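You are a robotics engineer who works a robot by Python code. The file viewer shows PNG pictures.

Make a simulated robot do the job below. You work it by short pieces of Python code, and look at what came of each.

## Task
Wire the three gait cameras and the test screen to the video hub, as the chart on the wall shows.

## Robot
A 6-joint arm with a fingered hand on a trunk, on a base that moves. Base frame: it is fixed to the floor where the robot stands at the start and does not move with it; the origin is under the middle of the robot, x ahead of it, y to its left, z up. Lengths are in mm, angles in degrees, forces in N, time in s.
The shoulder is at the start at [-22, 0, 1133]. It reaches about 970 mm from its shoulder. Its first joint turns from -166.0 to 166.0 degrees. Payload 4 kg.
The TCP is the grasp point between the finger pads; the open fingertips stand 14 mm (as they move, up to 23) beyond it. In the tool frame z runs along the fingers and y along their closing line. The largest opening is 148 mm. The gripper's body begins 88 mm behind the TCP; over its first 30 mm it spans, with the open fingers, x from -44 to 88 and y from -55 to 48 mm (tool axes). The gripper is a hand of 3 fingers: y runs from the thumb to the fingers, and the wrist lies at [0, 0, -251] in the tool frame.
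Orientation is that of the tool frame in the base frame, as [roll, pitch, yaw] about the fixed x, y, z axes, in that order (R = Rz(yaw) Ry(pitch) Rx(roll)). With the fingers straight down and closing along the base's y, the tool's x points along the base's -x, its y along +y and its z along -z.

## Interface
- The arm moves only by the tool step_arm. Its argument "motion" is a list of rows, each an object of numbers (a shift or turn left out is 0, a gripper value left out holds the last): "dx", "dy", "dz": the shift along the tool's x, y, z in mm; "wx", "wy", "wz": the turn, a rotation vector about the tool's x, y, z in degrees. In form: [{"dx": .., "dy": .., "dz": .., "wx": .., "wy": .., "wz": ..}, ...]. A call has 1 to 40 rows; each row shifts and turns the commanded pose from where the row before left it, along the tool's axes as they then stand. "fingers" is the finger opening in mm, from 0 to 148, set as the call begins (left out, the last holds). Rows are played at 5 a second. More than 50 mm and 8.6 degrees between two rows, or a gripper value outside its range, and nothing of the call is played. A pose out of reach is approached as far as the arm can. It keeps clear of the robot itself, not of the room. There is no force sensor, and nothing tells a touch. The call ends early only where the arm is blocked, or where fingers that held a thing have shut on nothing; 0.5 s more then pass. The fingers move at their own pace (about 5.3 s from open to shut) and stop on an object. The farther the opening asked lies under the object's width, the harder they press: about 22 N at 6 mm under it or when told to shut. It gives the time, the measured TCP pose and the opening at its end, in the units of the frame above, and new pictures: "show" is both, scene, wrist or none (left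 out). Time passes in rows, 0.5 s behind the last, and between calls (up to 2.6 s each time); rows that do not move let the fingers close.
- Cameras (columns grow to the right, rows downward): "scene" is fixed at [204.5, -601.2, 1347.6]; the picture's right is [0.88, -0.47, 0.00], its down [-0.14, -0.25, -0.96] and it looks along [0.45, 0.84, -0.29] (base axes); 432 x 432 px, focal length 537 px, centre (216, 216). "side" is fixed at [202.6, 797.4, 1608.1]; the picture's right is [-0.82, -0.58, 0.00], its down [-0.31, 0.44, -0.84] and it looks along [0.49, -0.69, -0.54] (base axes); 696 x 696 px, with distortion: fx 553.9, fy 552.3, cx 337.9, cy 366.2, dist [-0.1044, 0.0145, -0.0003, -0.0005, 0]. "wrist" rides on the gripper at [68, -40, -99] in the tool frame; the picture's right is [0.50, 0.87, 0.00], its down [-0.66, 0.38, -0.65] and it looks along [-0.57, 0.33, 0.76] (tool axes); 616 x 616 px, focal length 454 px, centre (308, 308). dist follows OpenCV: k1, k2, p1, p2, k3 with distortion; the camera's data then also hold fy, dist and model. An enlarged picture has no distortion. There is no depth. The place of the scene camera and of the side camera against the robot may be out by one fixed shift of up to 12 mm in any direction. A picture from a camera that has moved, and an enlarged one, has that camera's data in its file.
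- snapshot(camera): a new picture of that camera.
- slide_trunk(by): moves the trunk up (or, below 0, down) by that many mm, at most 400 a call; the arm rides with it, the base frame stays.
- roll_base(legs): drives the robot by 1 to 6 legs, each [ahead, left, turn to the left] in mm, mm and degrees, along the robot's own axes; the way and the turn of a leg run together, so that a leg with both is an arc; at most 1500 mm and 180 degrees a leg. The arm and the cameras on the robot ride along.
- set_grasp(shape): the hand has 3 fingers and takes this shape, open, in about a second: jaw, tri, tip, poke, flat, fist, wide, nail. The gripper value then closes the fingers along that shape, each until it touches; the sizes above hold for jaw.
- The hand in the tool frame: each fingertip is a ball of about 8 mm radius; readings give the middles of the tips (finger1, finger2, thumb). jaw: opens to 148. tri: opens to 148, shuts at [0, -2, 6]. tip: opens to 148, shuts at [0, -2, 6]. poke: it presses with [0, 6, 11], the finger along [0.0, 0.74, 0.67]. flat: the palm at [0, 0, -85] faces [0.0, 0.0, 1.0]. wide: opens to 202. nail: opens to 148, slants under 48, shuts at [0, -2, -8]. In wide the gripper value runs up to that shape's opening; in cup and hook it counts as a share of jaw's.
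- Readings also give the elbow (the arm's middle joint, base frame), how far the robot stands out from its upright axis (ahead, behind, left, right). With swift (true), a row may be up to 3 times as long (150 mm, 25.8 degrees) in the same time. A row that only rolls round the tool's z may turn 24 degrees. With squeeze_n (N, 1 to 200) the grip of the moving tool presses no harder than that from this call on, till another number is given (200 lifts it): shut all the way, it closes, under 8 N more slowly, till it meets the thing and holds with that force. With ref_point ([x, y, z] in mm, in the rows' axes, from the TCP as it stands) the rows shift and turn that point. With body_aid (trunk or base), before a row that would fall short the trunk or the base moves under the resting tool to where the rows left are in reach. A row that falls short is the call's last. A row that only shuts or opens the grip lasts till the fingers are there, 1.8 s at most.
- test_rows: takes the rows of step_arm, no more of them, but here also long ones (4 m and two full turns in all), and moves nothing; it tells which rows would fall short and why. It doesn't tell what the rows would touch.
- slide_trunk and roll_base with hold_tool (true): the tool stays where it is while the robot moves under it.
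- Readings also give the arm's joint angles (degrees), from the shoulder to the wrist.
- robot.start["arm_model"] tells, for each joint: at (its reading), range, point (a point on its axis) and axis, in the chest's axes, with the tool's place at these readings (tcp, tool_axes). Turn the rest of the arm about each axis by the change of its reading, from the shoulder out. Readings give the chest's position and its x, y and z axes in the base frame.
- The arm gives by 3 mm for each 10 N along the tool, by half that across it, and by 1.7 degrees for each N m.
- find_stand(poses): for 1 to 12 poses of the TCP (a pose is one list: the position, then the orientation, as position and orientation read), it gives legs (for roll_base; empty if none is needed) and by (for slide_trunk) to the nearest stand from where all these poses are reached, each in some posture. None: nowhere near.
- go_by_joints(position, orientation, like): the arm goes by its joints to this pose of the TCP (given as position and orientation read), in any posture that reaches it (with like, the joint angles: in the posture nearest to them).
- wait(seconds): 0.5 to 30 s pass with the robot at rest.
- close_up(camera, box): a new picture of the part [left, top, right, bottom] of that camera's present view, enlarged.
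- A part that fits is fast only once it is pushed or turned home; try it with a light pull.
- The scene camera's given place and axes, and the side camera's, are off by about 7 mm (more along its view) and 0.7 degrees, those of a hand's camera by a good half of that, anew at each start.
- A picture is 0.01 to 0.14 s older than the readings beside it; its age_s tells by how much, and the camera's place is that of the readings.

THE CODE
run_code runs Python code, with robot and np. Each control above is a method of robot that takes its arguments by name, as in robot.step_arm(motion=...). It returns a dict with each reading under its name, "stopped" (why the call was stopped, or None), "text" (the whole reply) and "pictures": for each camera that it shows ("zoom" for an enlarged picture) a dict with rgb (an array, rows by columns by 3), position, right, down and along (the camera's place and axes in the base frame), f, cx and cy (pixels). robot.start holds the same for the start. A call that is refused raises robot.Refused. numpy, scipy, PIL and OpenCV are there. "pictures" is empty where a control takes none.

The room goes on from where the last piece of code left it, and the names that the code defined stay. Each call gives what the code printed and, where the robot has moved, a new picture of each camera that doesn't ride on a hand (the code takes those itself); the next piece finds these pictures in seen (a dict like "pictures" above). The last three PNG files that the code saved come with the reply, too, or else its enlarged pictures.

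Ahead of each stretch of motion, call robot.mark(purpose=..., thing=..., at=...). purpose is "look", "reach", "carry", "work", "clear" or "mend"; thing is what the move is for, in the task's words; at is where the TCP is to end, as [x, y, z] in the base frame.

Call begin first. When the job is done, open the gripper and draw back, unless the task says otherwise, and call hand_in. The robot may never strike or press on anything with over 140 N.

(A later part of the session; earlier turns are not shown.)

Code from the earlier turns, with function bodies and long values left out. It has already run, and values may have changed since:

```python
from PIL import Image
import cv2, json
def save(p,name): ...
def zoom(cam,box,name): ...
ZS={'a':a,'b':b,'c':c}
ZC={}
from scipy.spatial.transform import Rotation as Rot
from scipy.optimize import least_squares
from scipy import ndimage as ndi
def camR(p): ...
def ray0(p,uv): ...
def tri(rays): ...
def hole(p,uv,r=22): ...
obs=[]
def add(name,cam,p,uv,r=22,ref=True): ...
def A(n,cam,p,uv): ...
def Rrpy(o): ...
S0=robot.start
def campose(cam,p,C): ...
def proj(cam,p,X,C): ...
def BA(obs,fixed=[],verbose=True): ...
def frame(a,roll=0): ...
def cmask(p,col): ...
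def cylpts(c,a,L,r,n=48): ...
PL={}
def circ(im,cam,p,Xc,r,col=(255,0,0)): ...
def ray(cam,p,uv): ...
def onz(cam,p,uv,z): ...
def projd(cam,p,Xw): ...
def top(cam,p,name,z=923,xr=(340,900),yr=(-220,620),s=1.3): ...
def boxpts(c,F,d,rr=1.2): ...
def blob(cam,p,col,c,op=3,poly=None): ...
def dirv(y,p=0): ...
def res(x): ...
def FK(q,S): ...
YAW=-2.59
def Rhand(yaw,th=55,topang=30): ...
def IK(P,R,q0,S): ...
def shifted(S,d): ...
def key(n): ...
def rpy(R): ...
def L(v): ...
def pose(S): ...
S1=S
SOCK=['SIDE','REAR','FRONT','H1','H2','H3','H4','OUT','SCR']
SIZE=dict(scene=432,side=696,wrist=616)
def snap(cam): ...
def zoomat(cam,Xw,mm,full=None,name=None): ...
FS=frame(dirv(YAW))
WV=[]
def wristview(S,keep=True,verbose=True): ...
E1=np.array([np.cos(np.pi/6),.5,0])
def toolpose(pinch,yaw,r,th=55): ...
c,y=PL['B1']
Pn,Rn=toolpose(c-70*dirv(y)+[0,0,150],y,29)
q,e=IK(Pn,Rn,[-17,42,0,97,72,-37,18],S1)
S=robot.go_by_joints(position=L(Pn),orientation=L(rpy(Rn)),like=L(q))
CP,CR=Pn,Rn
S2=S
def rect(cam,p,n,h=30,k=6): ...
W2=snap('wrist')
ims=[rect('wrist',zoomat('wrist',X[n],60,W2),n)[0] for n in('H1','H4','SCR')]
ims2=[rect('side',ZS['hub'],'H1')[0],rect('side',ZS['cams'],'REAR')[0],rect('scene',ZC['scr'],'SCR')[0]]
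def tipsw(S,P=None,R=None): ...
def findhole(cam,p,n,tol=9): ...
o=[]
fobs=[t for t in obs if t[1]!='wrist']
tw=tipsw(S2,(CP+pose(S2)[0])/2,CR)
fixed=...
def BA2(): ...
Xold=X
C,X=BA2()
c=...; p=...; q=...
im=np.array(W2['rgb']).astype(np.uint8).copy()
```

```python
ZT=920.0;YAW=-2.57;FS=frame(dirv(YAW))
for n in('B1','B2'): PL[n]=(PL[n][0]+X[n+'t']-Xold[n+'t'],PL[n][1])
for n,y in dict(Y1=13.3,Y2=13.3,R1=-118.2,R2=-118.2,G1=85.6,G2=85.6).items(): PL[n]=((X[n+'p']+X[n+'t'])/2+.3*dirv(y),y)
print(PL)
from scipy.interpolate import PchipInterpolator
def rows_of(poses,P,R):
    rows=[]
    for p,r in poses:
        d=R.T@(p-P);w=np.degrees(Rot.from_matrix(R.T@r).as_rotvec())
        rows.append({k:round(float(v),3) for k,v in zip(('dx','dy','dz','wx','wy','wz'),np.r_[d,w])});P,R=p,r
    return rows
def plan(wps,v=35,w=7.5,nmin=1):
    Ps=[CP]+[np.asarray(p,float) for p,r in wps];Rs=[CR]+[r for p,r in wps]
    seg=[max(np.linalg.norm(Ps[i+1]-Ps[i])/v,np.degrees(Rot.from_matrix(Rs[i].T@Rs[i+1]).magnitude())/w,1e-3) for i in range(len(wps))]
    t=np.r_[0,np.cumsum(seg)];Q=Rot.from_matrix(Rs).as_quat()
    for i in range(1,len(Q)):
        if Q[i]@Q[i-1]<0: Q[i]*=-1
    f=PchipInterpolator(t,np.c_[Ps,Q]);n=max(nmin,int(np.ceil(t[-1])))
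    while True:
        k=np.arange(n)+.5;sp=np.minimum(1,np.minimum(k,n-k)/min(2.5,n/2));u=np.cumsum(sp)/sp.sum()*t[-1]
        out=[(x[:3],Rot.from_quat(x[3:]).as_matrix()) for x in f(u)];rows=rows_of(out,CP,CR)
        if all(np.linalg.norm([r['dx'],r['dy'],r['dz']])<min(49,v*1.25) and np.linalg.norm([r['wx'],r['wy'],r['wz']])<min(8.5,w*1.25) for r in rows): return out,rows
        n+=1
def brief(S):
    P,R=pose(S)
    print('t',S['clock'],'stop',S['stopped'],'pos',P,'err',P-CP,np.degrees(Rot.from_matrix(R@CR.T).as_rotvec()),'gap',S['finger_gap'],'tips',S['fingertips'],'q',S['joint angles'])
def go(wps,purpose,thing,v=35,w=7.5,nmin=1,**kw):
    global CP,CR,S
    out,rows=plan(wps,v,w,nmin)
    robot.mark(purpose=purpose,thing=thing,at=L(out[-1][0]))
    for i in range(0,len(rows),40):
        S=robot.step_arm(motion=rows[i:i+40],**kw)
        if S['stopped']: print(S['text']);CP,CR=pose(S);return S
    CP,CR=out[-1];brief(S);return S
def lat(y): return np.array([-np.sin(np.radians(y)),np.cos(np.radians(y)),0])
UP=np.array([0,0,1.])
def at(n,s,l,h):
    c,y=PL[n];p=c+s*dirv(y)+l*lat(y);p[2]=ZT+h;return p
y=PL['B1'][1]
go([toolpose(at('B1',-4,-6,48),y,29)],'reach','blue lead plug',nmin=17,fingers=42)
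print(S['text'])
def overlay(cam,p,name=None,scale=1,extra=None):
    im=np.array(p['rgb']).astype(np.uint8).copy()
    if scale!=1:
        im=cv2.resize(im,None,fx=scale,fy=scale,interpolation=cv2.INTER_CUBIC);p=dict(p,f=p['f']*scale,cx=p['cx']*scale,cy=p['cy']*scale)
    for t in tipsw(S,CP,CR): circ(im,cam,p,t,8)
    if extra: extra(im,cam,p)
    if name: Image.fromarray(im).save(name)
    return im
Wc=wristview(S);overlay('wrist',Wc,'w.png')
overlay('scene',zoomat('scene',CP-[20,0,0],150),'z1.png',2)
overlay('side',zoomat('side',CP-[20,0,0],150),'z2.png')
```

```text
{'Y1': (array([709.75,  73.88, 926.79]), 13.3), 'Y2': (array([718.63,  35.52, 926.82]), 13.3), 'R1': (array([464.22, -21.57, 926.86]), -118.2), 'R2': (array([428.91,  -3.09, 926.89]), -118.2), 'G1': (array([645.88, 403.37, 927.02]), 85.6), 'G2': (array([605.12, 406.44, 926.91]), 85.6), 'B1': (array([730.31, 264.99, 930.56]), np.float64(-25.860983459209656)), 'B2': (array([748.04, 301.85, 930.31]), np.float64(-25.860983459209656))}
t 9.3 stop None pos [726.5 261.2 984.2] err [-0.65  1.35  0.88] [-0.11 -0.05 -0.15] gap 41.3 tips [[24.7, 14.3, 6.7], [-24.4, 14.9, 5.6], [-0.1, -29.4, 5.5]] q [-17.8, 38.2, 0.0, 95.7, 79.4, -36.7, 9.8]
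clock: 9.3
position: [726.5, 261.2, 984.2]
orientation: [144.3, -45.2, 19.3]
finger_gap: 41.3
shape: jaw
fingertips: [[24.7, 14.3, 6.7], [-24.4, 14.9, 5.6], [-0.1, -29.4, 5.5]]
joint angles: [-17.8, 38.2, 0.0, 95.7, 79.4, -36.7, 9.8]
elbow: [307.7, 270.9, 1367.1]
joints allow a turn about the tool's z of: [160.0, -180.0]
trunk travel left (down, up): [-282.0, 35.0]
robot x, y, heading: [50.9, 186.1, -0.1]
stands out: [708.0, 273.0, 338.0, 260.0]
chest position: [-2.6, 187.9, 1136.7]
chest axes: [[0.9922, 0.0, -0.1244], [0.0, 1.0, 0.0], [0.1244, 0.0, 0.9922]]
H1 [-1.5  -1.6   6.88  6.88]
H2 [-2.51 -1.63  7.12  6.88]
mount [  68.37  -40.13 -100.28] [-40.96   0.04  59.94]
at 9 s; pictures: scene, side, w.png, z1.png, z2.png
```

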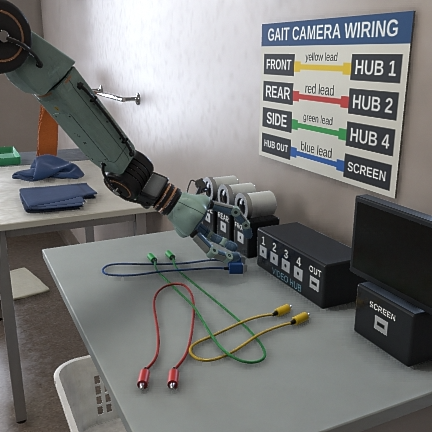

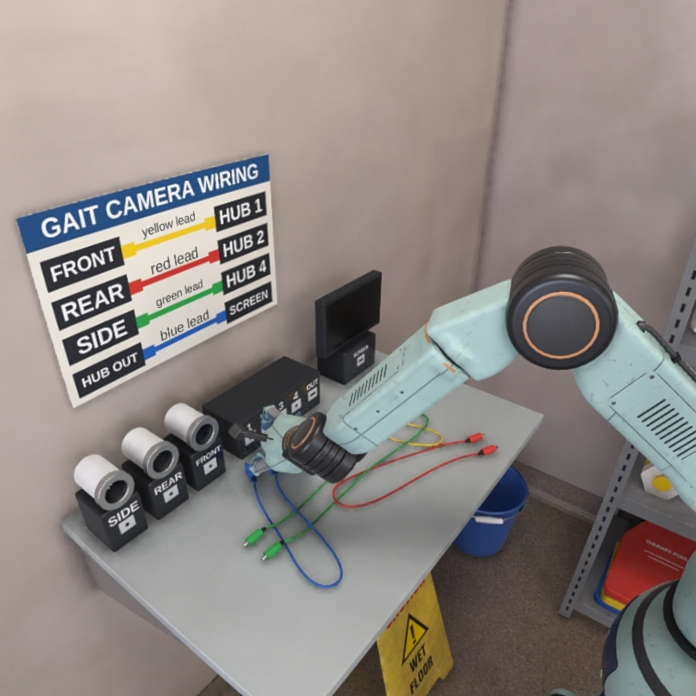

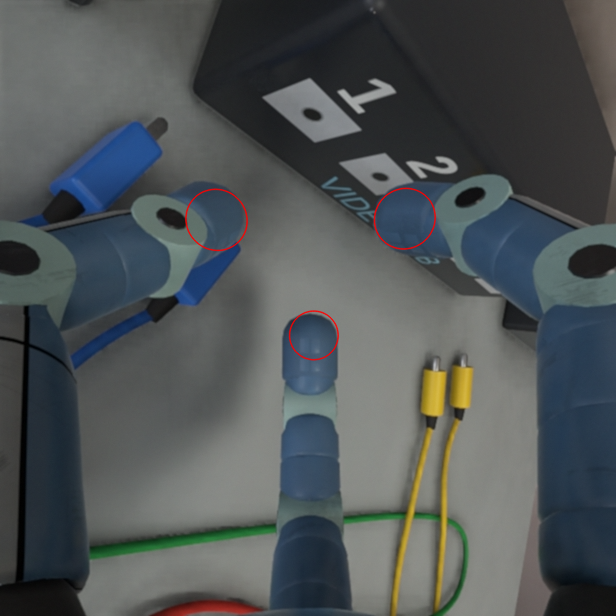

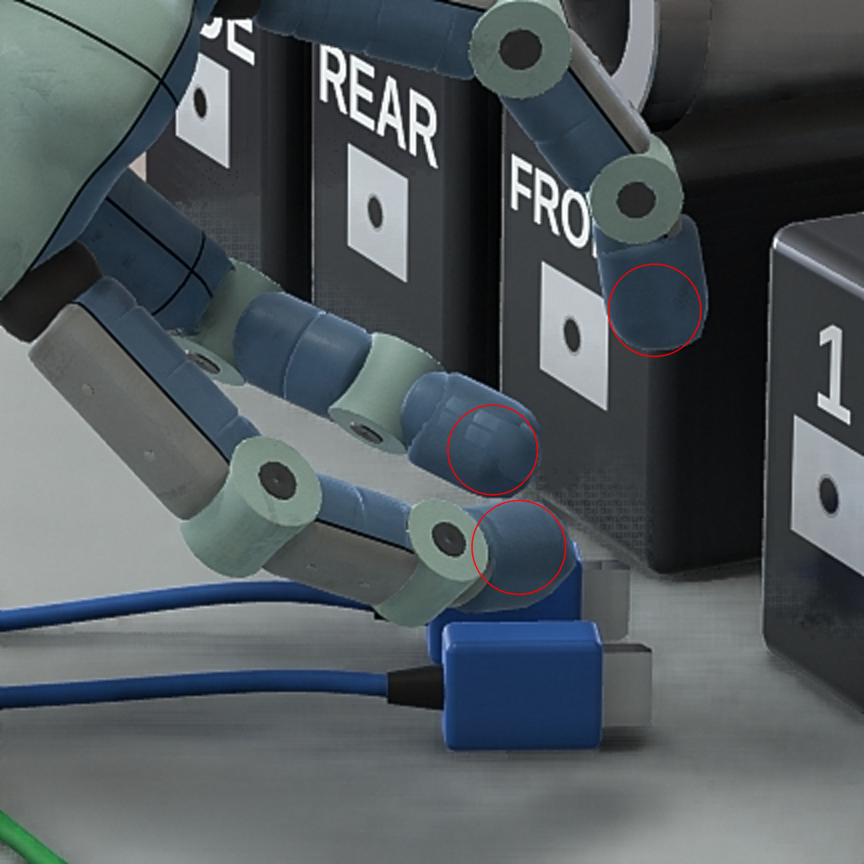

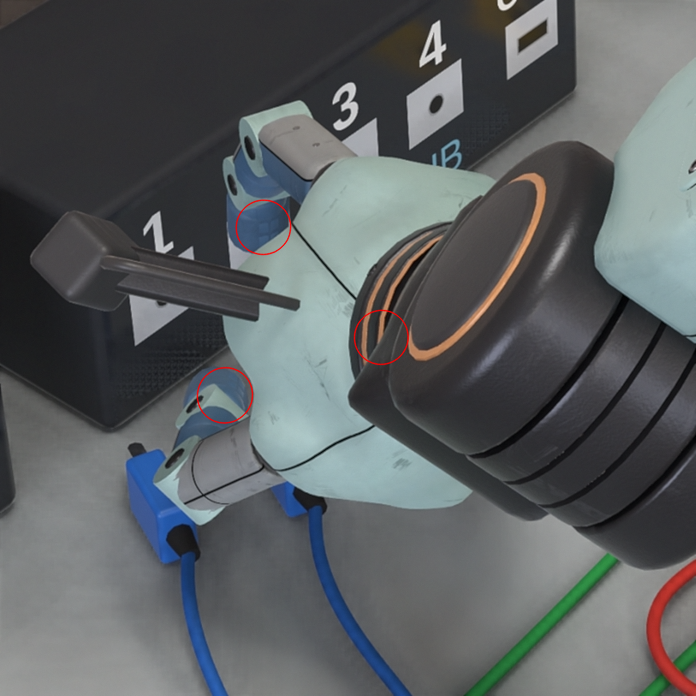

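```python
CP=CP+[-.8,1.3,.4]
def tip_path(n,s=-6.5,l0=16.5,sg=1):
    y=PL[n][1]
    return [toolpose(at(n,s,sg*(l-25.1),h),y,29) for l,h in [(l0,28),(l0-.5,17),(13.5,16),(7.8,19.3),(2.4,20.8),(0,21)]]
go(tip_path('B1'),'work','blue lead plug: lay it flat',v=5)
def look(mm=120,extra=None,ctr=None,side=True):
    global Wc,Zc,Zs
    ctr=CP-[10,0,8] if ctr is None else ctr
    Wc=snap('wrist');overlay('wrist',Wc,'w.png',1.5,extra)
    Zc=zoomat('scene',ctr,mm);overlay('scene',Zc,'z1.png',2,extra)
    Zs=zoomat('side',ctr,mm)
    if side: overlay('side',Zs,'z2.png',1,extra)
wristview(S);look()
```

```text
t 12.1 stop None pos [717.8 243.4 956.4] err [ 1.23 -0.36  0.08] [-0.11 -0.05 -0.15] gap 41.3 tips [[24.7, 14.3, 6.7], [-24.4, 14.9, 5.6], [-0.1, -29.4, 5.5]] q [-16.1, 39.6, 0.0, 99.0, 71.7, -36.8, 17.9]
H1 [-0.93  0.5   6.75  6.62]
H2 [-0.65  0.45  6.75  6.75]
mount [ 68.14 -38.44 -98.84] [-40.91  -0.03  59.99]
at 12 s; pictures: scene, side, w.png, z1.png, z2.png
```

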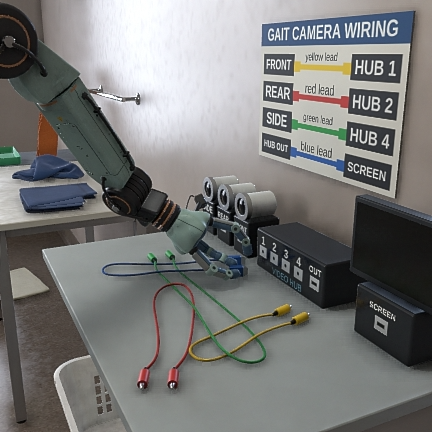

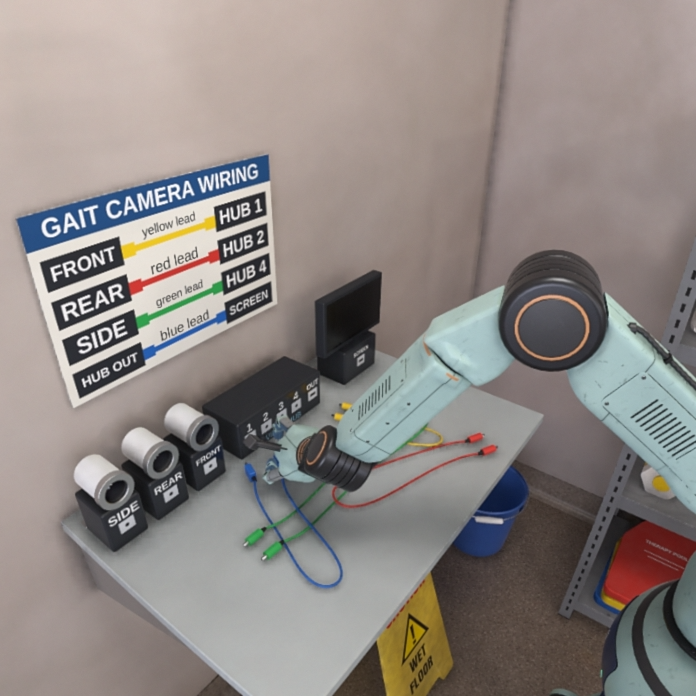

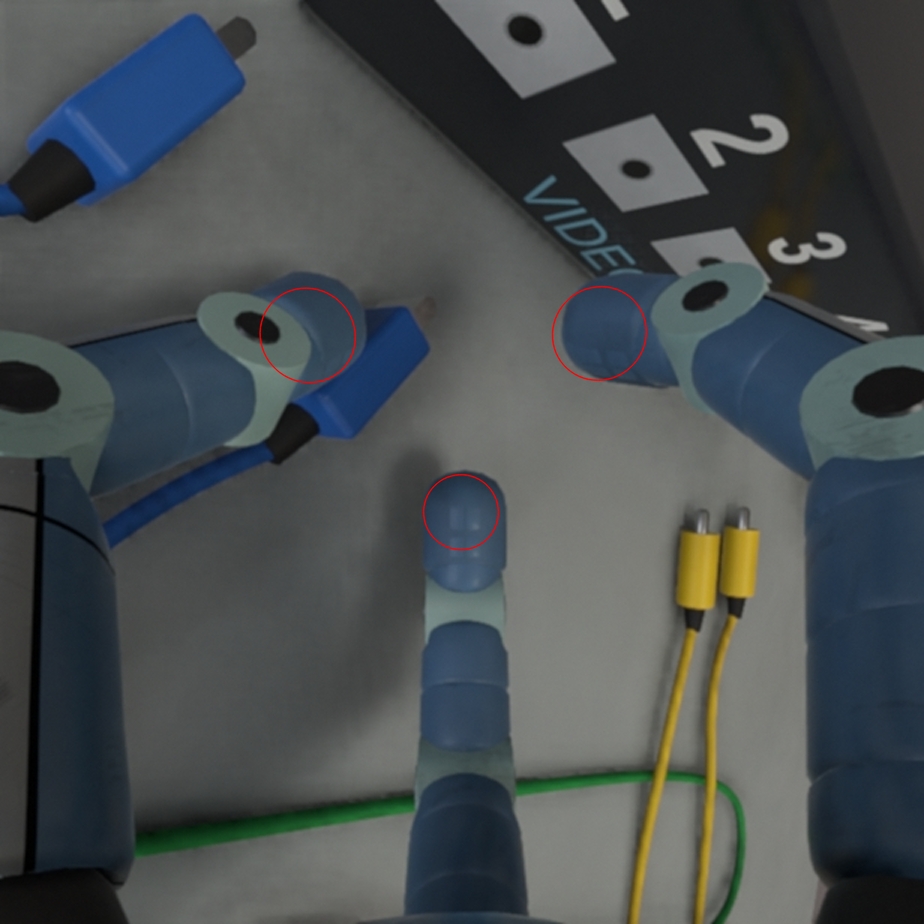

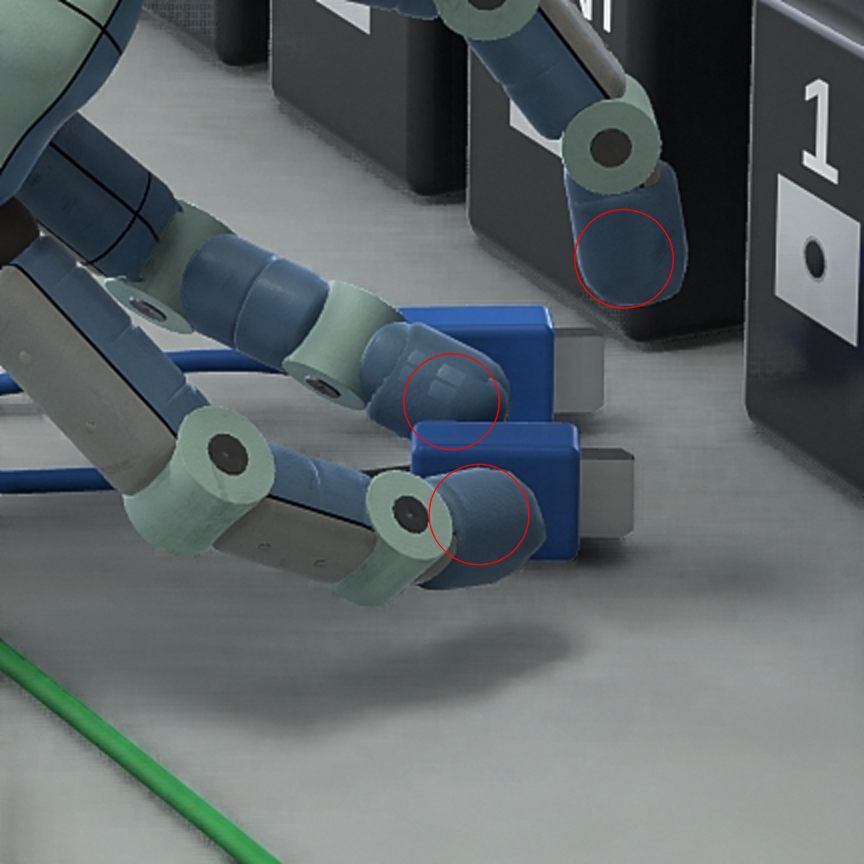

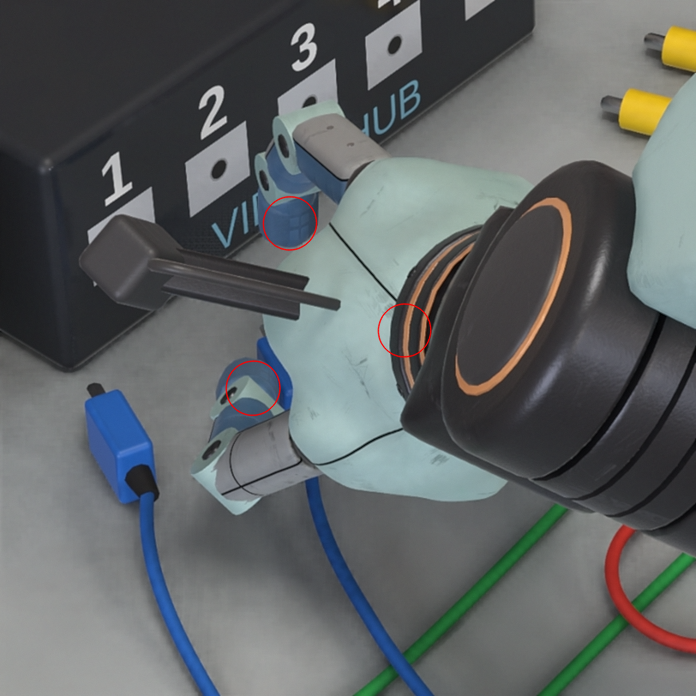

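```python
MP=np.array([68.4,-39.5,-99.3]);MR=Rot.from_euler('xyz',[-40.85,0,60],degrees=True).as_matrix()
def wcam(verbose=True):
    # hand camera pose from the readings, the command and the socket holes in view
    global Wc,TP,TR
    Wc=snap('wrist');o=[]
    for n in SOCK:
        p=zoomat('wrist',X[n],50,Wc)
        if p is None: continue
        b=findhole('wrist',p,n)
        if b is not None: o.append((n,p,b[0]))
    Pm,Rm=pose(S)
    def tcp(d):
        oc,Rc=campose('w',Wc,{'w':d});R=Rc@MR.T;return oc-R@MP,R
    def res(d):
        P,R=tcp(d);r=list(d[:3]/.6)+list(d[3:]/.15)+list((P-Pm)/.6)+list(np.degrees(Rot.from_matrix(R@Rm.T).as_rotvec())/.15)
        for n,p,q in o: r+=list((proj('w',p,X[n],{'w':C['wrist']+d})-q)/(.12*p['f']/np.linalg.norm(X[n]-Wc['position'])))
        return r
    s=least_squares(res,np.zeros(6));C['w']=C['wrist']+s.x;TP,TR=tcp(s.x)
    if verbose: print('holes',[t[0] for t in o],'d',s.x,'maxres',np.abs(s.fun).max().round(1),'true-cmd',TP-CP,np.degrees(Rot.from_matrix(TR@CR.T).as_rotvec()))
    if o and not any(v[0] is S for v in WV): WV.append((S,[(n,{a:v for a,v in p.items() if a!='rgb'},q) for n,p,q in o]))
def cmask(p,col):
    h=cv2.cvtColor(cv2.GaussianBlur(np.asarray(p['rgb']).astype(np.uint8),(3,3),0),cv2.COLOR_RGB2HSV).astype(int)
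    H,S_,V=h[...,0],h[...,1],h[...,2]
    if col=='Y': return (H>15)&(H<35)&(S_>125)&(V>45)
    if col=='R': return ((H<8)|(H>170))&(S_>110)&(V>45)
    if col=='G': return (H>52)&(H<76)&(S_>105)&(V>35)
    if col=='B': return (H>105)&(H<120)&(S_>150)&(V>40)
def model(col,c,F): return boxpts(c,F,(27.1,20,11)) if col=='B' else cylpts(c,F[:,0],28.3,7)
def sdist(hull,pts):
    e=np.roll(hull,-1,0)-hull;n=np.c_[e[:,1],-e[:,0]];ln=np.linalg.norm(n,axis=1);k=ln>1e-6;n=n[k]/ln[k,None];h=hull[k]
    if ((h.mean(0)-h[0])@n[0])>0: n=-n
    return (pts@n.T-(h*n).sum(1)).max(1)
from scipy.spatial import ConvexHull
def sil(cam,p,P): q=proj(cam,p,P,C);return q[ConvexHull(q).vertices]
def fitplug(col,c0,F0,views,sp=(3,3,3),sr=(10,10,10),verbose=True):
    def un(x): return c0+x[:3],F0@Rot.from_rotvec(np.radians(x[3:])).as_matrix()
    data=[]
    for cam,p in views:
        sc=p['f']/((c0-p['position'])@camR(p)[:,2]);m=cv2.morphologyEx(cmask(p,col).astype(np.uint8),cv2.MORPH_OPEN,np.ones((3,3),np.uint8))
        l,n=ndi.label(m);h=sil(cam,p,model(col,c0,F0));pts=[]
        for i in range(1,n+1):
            b=(l==i).astype(np.uint8)
            if b.sum()<6*sc*sc: continue
            ct=max(cv2.findContours(b,cv2.RETR_EXTERNAL,cv2.CHAIN_APPROX_NONE)[0],key=len)[:,0]+.5
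            d=sdist(h,ct)/sc
            if np.mean(d<4)>.35: pts.append(ct[d<8])
        if pts:
            pts=np.concatenate(pts);data.append((cam,p,pts[::max(1,int(sc/2))],sc))
    x=np.zeros(6)
    for t in (3,1.5,.7,.35):
        def res(x):
            c,F=un(x);P=model(col,c,F);r=[]
            for cam,p,pts,sc in data:
                d=(sdist(sil(cam,p,P),pts)+.5)/sc;k=np.where(d>0,2*t,t/2);r.append(d/np.sqrt(1+(d/k)**2)/.5)
            return np.r_[np.concatenate(r),x[:3]/sp,x[3:]/sr]
        x=least_squares(res,x).x
    c,F=un(x)
    if verbose: print('plug',c,'roll,pitch(down+),yaw',np.array(rpy(F)),[(cam,len(pts),int((np.abs(sdist(sil(cam,p,model(col,c,F)),pts)+.5)/sc<.4).sum())) for cam,p,pts,sc in data])
    return c,F
def poly(im,q,col): cv2.polylines(im,[np.round((q-.5)*8).astype(np.int32)],True,col,1,cv2.LINE_AA,3)
def drawplug(col,c,F):
    def f(im,cam,p):
        poly(im,sil(cam,p,model(col,c,F)),(255,0,255))
        poly(im,sil(cam,p,boxpts(c+F[:,0]*18.2,F,(9.3,14,4.5),.1) if col=='B' else cylpts(c+F[:,0]*19,-F[:,0],9.8,2.8)),(0,255,255))
    return f
def overlay(cam,p,name=None,scale=1,extra=None,tips=True):
    im=np.array(p['rgb']).astype(np.uint8).copy()
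    if cam=='w': im=(255*(im/255.)**.75).astype(np.uint8)
    if scale!=1:
        im=cv2.resize(im,None,fx=scale,fy=scale,interpolation=cv2.INTER_CUBIC);p=dict(p,f=p['f']*scale,cx=p['cx']*scale,cy=p['cy']*scale)
    if tips:
        for t in tipsw(S,TP,TR): circ(im,cam,p,t,8)
    if extra: extra(im,cam,p)
    if name: Image.fromarray(im).save(name)
    return im
def measure(col,c0,F0,fit=True,use=('w','scene','side'),tips=False,**kw):
    global VW
    wcam();VW=[('w',zoomat('wrist',c0+6*F0[:,0],85,Wc)),('scene',zoomat('scene',c0,85)),('side',zoomat('side',c0,85))]
    VW=[v for v in VW if v[1] is not None]
    c,F=fitplug(col,c0,F0,[v for v in VW if v[0] in use],**kw) if fit else (c0,F0)
    show(col,c,F,tips);return c,F
def show(col,c,F,tips=False):
    ims=[]
    for cam,p in VW:
        sc=p['f']/((c-p['position'])@camR(p)[:,2]);uv=proj(cam,p,c+6*F[:,0],C);k=600/(85*sc)
        M=np.array([[k,0,300-k*uv[0]+.5*k-.5],[0,k,300-k*uv[1]+.5*k-.5]])
        p2=dict(p,rgb=cv2.warpAffine(np.asarray(p['rgb']).astype(np.uint8),M,(600,600),flags=cv2.INTER_CUBIC),f=p['f']*k,cx=300+k*(p['cx']-uv[0]),cy=300+k*(p['cy']-uv[1]))
        ims.append(overlay(cam,p2,None,1,drawplug(col,c,F),tips))
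    Image.fromarray(np.hstack(ims)).save('m.png')
c,F=measure('B',at('B1',0,-13.5,10),frame(dirv(-26),90),tips=True)
print(F.T@(tipsw(S,TP,TR)[2]-c))
```

```text
holes ['H1', 'H2'] d [-0.85 -0.02 -0.58  0.02 -0.02 -0.02] maxres 1.4 true-cmd [ 0.92 -0.54 -0.19] [-0.09  0.01 -0.15]
plug [723.74 252.72 931.59] roll,pitch(down+),yaw [ 94.1    4.45 -28.28] [('w', 168, 55), ('scene', 305, 103), ('side', 146, 10)]
[ -6.68   7.72 -14.47]
at 12 s; pictures: m.png
```

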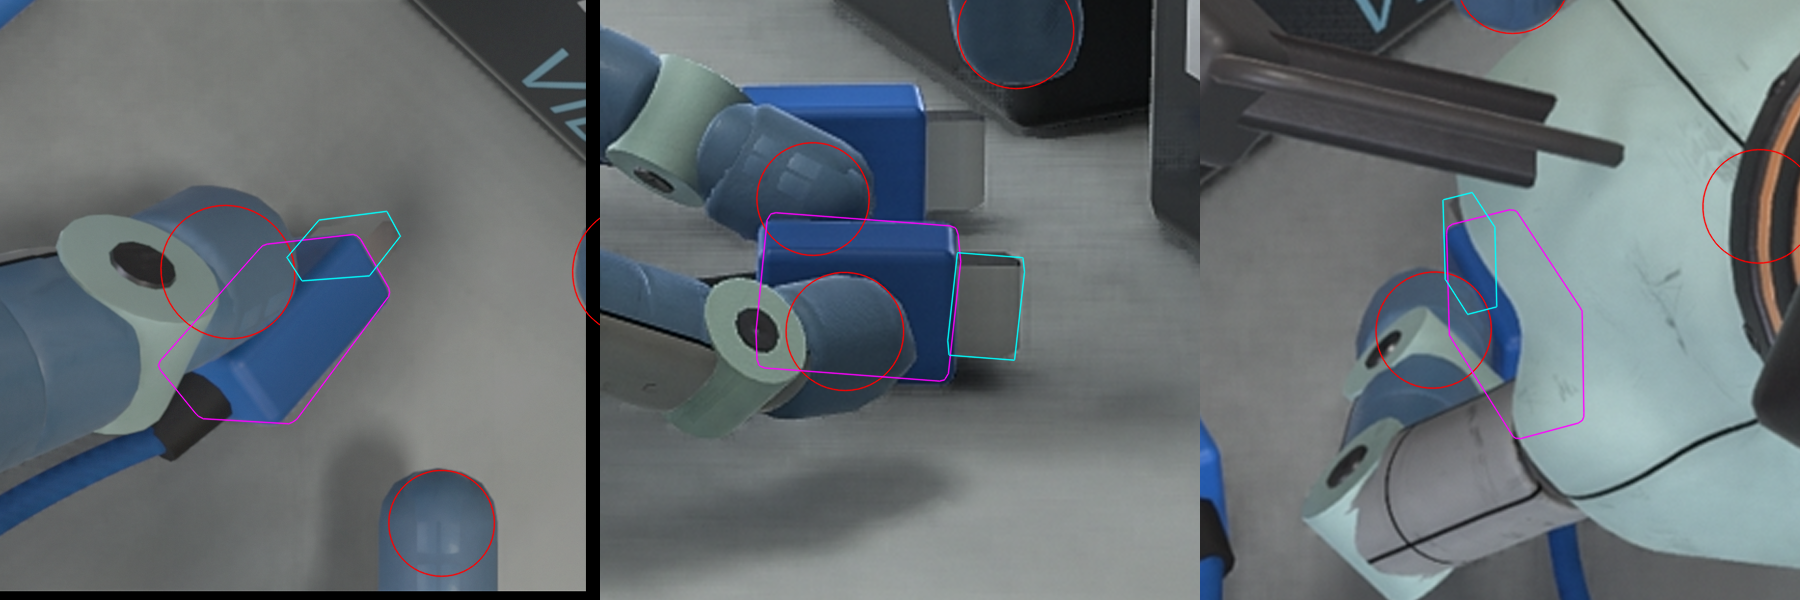

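```python
PL['B1']=(np.array([723.9,252.6,930]),-27.5);y=-27.5
CP=CP+[.6,-.3,0]
def roll_path(n,s=-5.5,sg=1,pre=[(12,28),(6,30.5)]):
    y=PL[n][1]
    return [toolpose(at(n,s,sg*(l-25.3),h+.3),y,29) for l,h in pre+[(.5,30),(.5,26.2),(7.8,27),(16.6,26),(24.5,22.3),(28.5,18.5)]]
go(roll_path('B1'),'work','blue lead plug: lay it flat',v=4)
c,F=measure('B',at('B1',0,14,5.5),frame(dirv(y),0),fit=False,tips=True)
```

```text
t 15.5 stop None pos [724.5 257.8 953. ] err [ 0.98  1.39 -1.12] [-0.11 -0.05  0.09] gap 41.0 tips [[24.7, 14.3, 6.7], [-24.4, 14.9, 5.6], [-0.1, -29.4, 5.5]] q [-17.7, 41.5, 0.0, 95.6, 76.5, -38.1, 14.8]
holes ['H1', 'H2'] d [-0.15 -0.8  -0.61 -0.02  0.04  0.02] maxres 1.3 true-cmd [ 0.76  1.05 -1.23] [-0.05 -0.12  0.23]
at 16 s; pictures: scene, side, m.png
```

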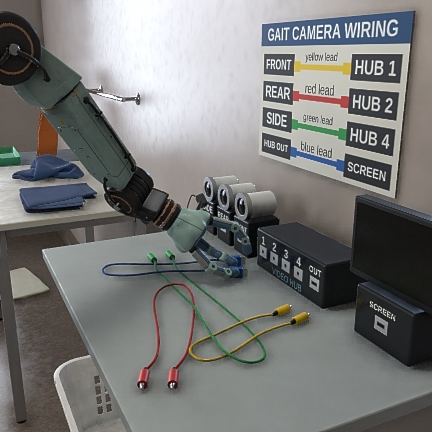

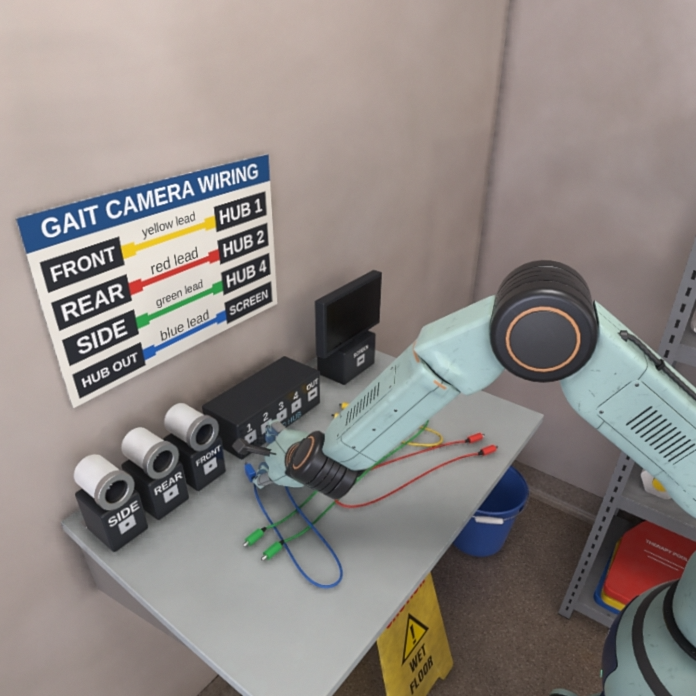

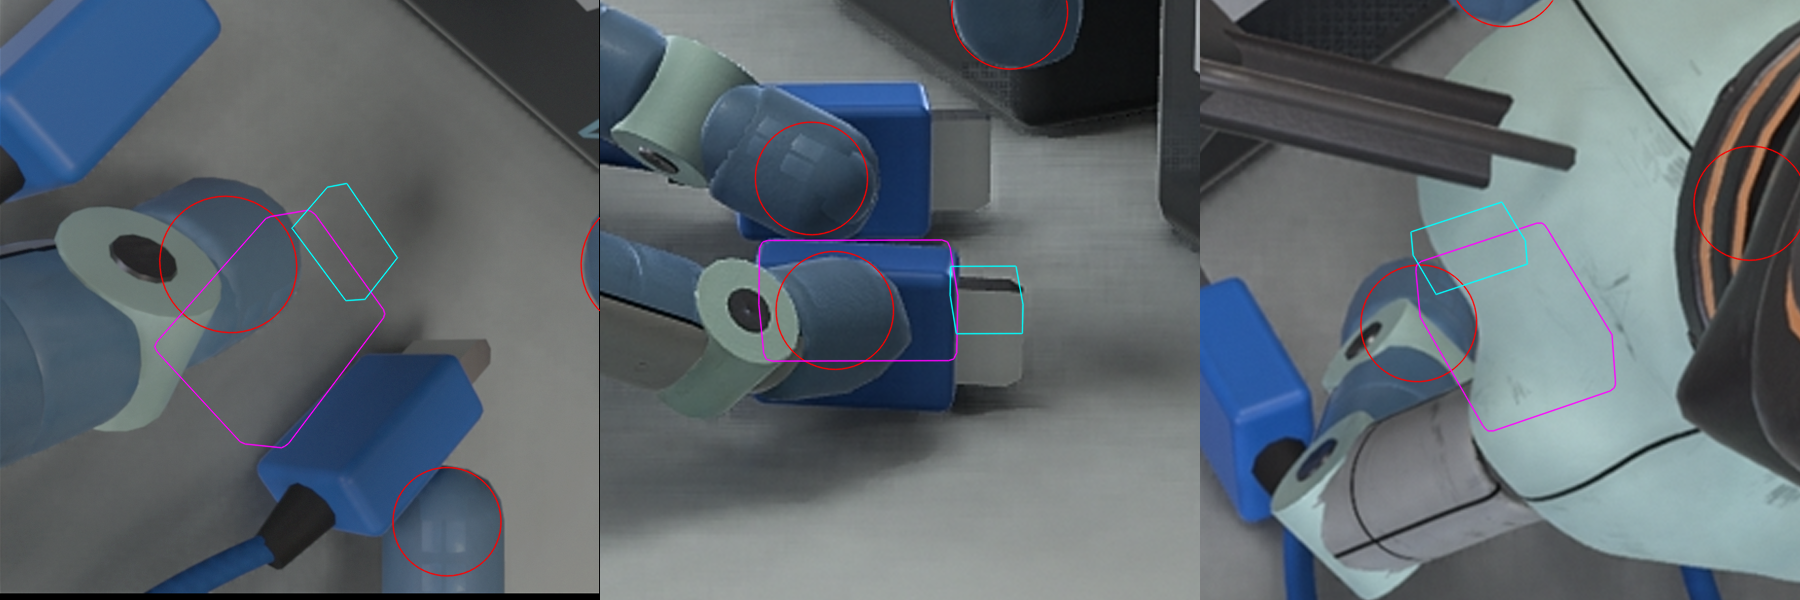

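```python
c,F=measure('B',at('B1',0,-5,10),frame(dirv(y),90),use=('w','scene'),sp=(4,4,.3),sr=(2,10,1),tips=True)
a=zoom('scene',[190,200,268,278],'t.png');b=zoom('scene',[125,232,325,432],'t.png')
Image.fromarray(np.vstack([np.hstack([ZC['cams']['rgb'],a['rgb']]),np.hstack([ZC['plugs']['rgb'],b['rgb']])]).astype(np.uint8)).resize((1296,1296),Image.BICUBIC).save('z1.png')
a=zoom('side',[215,490,331,606],'t.png')
Image.fromarray(np.hstack([ZS['grn']['rgb'],a['rgb']]).astype(np.uint8)).save('z2.png')
show('B',c,F,True)
```

```text
holes ['H1', 'H2'] d [-0.15 -0.8  -0.61 -0.02  0.04  0.02] maxres 1.3 true-cmd [ 0.76  1.04 -1.24] [-0.05 -0.12  0.23]
plug [719.31 247.49 930.54] roll,pitch(down+),yaw [ 93.46   0.8  -34.39] [('w', 204, 155), ('scene', 418, 149)]
at 16 s; pictures: t.png, z2.png, m.png
```

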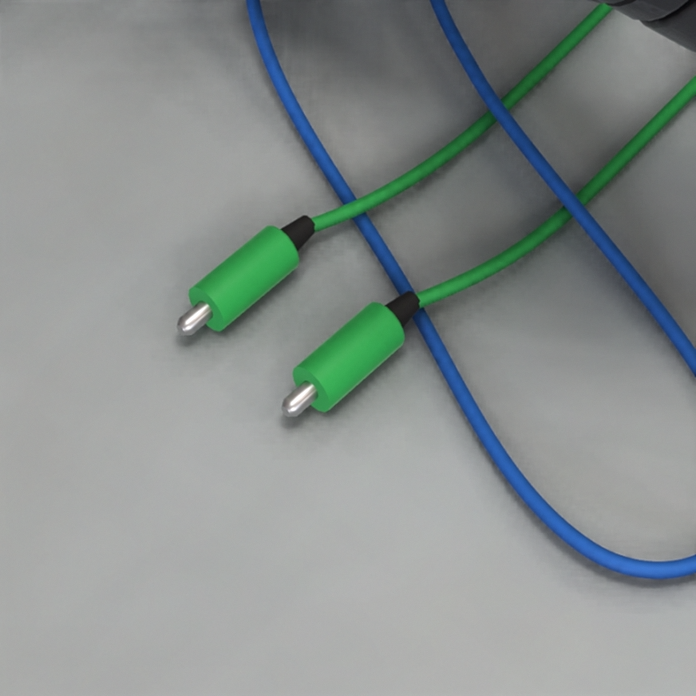

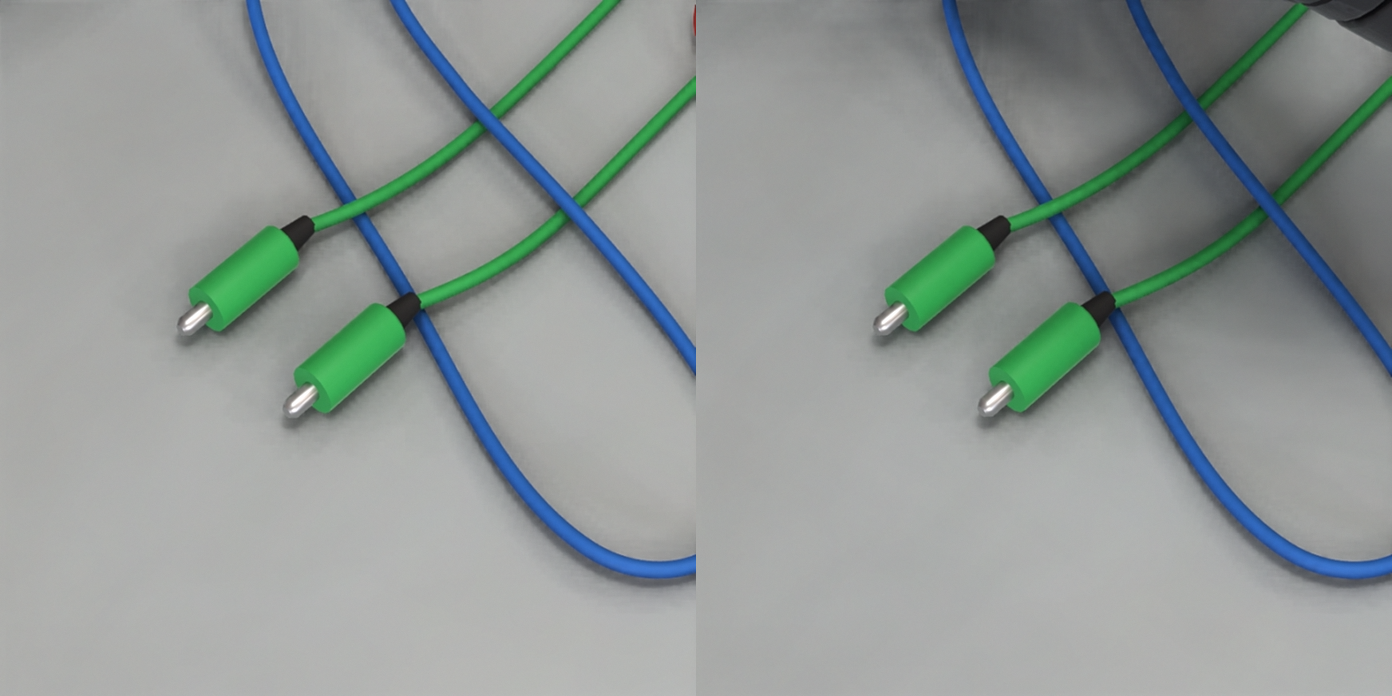

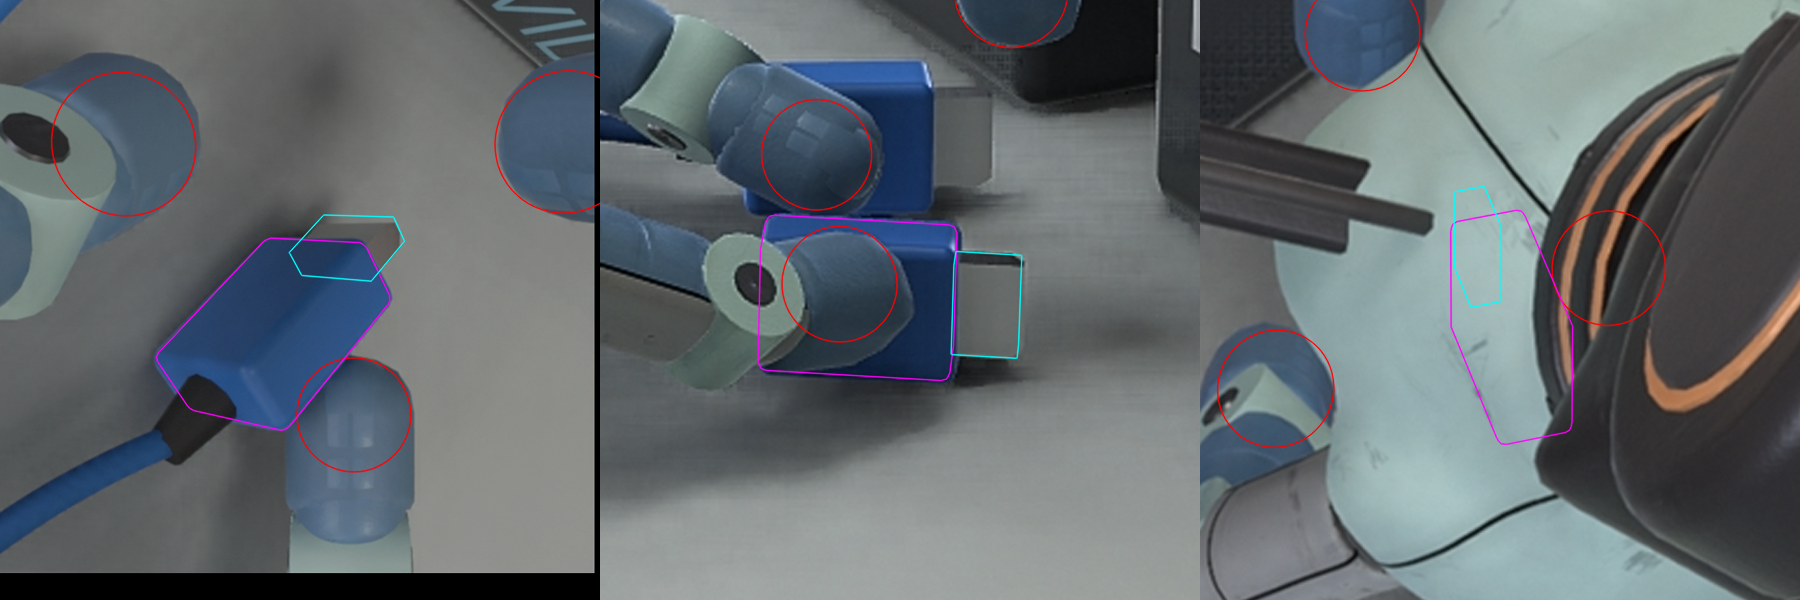

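```python
c,F=fitplug('B',np.array([719.3,247.3,930.]),frame(dirv(-34),90),VW[:1],sp=(3,3,.05),sr=(.2,10,.2))
y=rpy(F)[2];PL['B1']=(c,y)
CP=CP+[.8,.8,-.8]
def f2pose(n,s,l,h,r=28.7): return toolpose(at(n,s,-l+.866*r,h),PL[n][1],r)
go([f2pose('B1',-4,15,29),f2pose('B1',-4,9,34),f2pose('B1',-4,1.5,33),f2pose('B1',-4,1.5,27.5)],'mend','blue lead plug: lay it flat',v=6)
c,F=measure('B',c,F,use=('w',),sp=(4,4,.3),sr=(10,10,1),tips=True)
print((tipsw(S,TP,TR)[1]-c)@frame(dirv(y)))
```

```text
plug [719.29 247.07 930.03] roll,pitch(down+),yaw [ 90.25  -0.03 -33.19] [('w', 204, 128)]
t 17.4 stop None pos [730.7 266.4 963.5] err [-0.8  -0.59  0.8 ] [0.   0.09 0.02] gap 41.2 tips [[24.7, 14.3, 6.7], [-23.6, 15.4, 4.9], [-0.1, -29.4, 5.5]] q [-19.8, 43.2, 0.0, 89.6, 88.2, -42.6, 7.5]
holes ['H1', 'H2'] d [-0.31  0.48  0.29 -0.07 -0.   -0.1 ] maxres 0.8 true-cmd [-0.89 -0.47  0.74] [ 0.04  0.05 -0.05]
plug [718.96 247.13 930.67] roll,pitch(down+),yaw [ 95.26  -0.12 -34.47] [('w', 220, 136)]
[-4.18 -2.53 19.52]
at 18 s; pictures: scene, side, m.png
```

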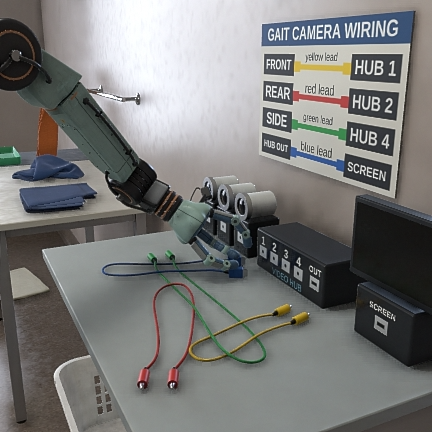

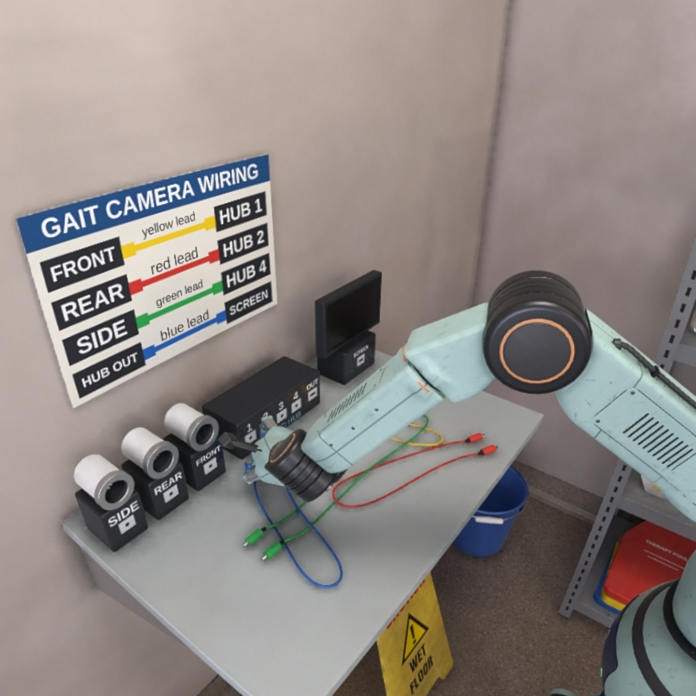

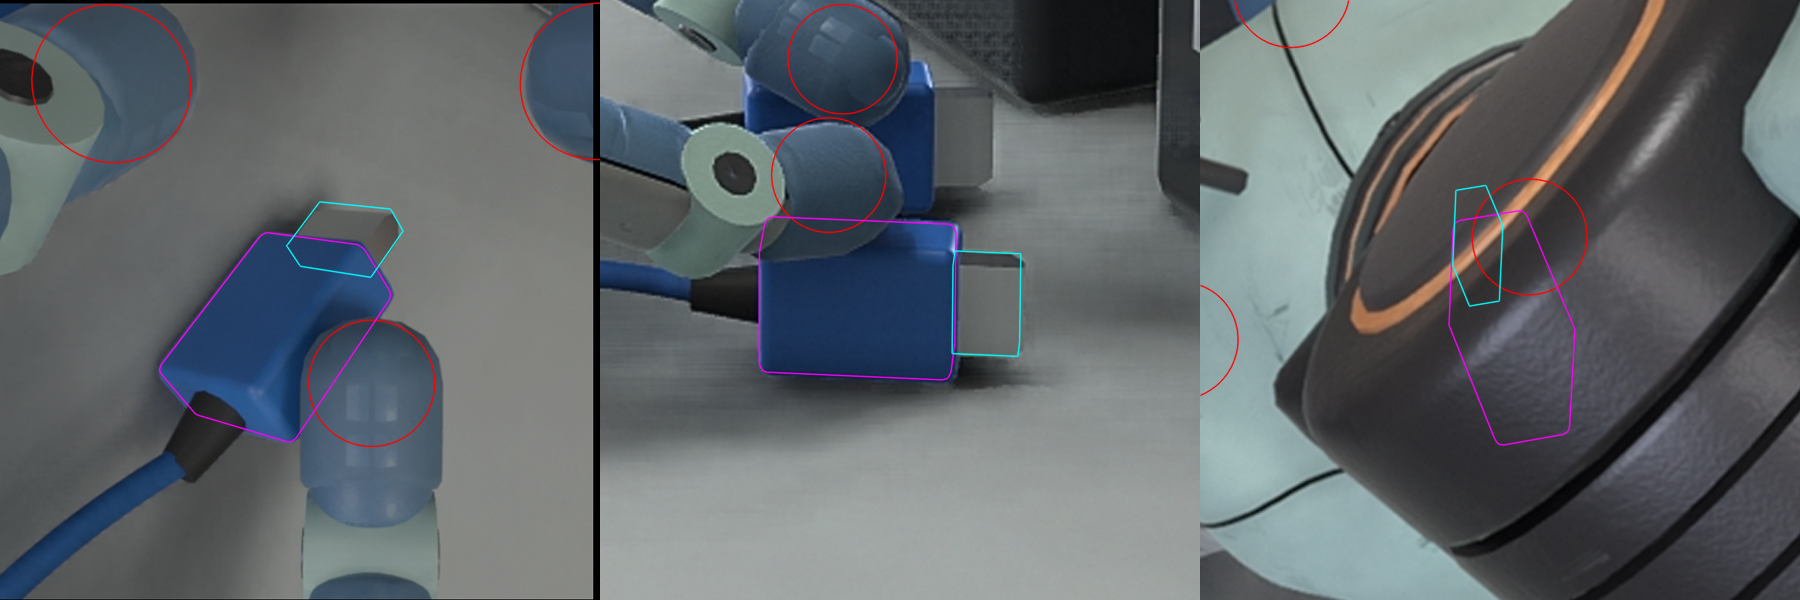

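```python
go([f2pose('B1',-4,10,28.3),f2pose('B1',-4,15.3,27.3),f2pose('B1',-4,19,26.3)],'work','blue lead plug: lay it flat',v=3)
c,F=measure('B',at('B1',0,-9,10.8),frame(dirv(y),138),use=('w',),sp=(4,4,2),sr=(25,10,5),tips=True)
print((tipsw(S,TP,TR)[1]-c)@frame(dirv(y)))
save(zoom('scene',[90,190,290,390],'t.png'),'t.png')
```

```text
t 19.5 stop None pos [721.8 251.3 962.6] err [-0.13 -1.04  1.1 ] [-0.02 -0.12 -0.15] gap 41.3 tips [[24.7, 14.3, 6.7], [-26.2, 13.9, 6.2], [-0.1, -29.4, 5.5]] q [-18.7, 41.8, 0.0, 92.7, 85.4, -41.9, 10.2]
holes ['H1', 'H2', 'H3'] d [-0.79  0.04 -0.71 -0.01  0.04  0.06] maxres 1.5 true-cmd [ 0.76 -0.15  0.63] [ 0.01 -0.02 -0.02]
plug [722.38 252.56 931.57] roll,pitch(down+),yaw [ 90.47   0.55 -31.26] [('w', 125, 101)]
[ -3.49 -25.27  14.09]
at 19 s; pictures: scene, side, m.png, t.png
```

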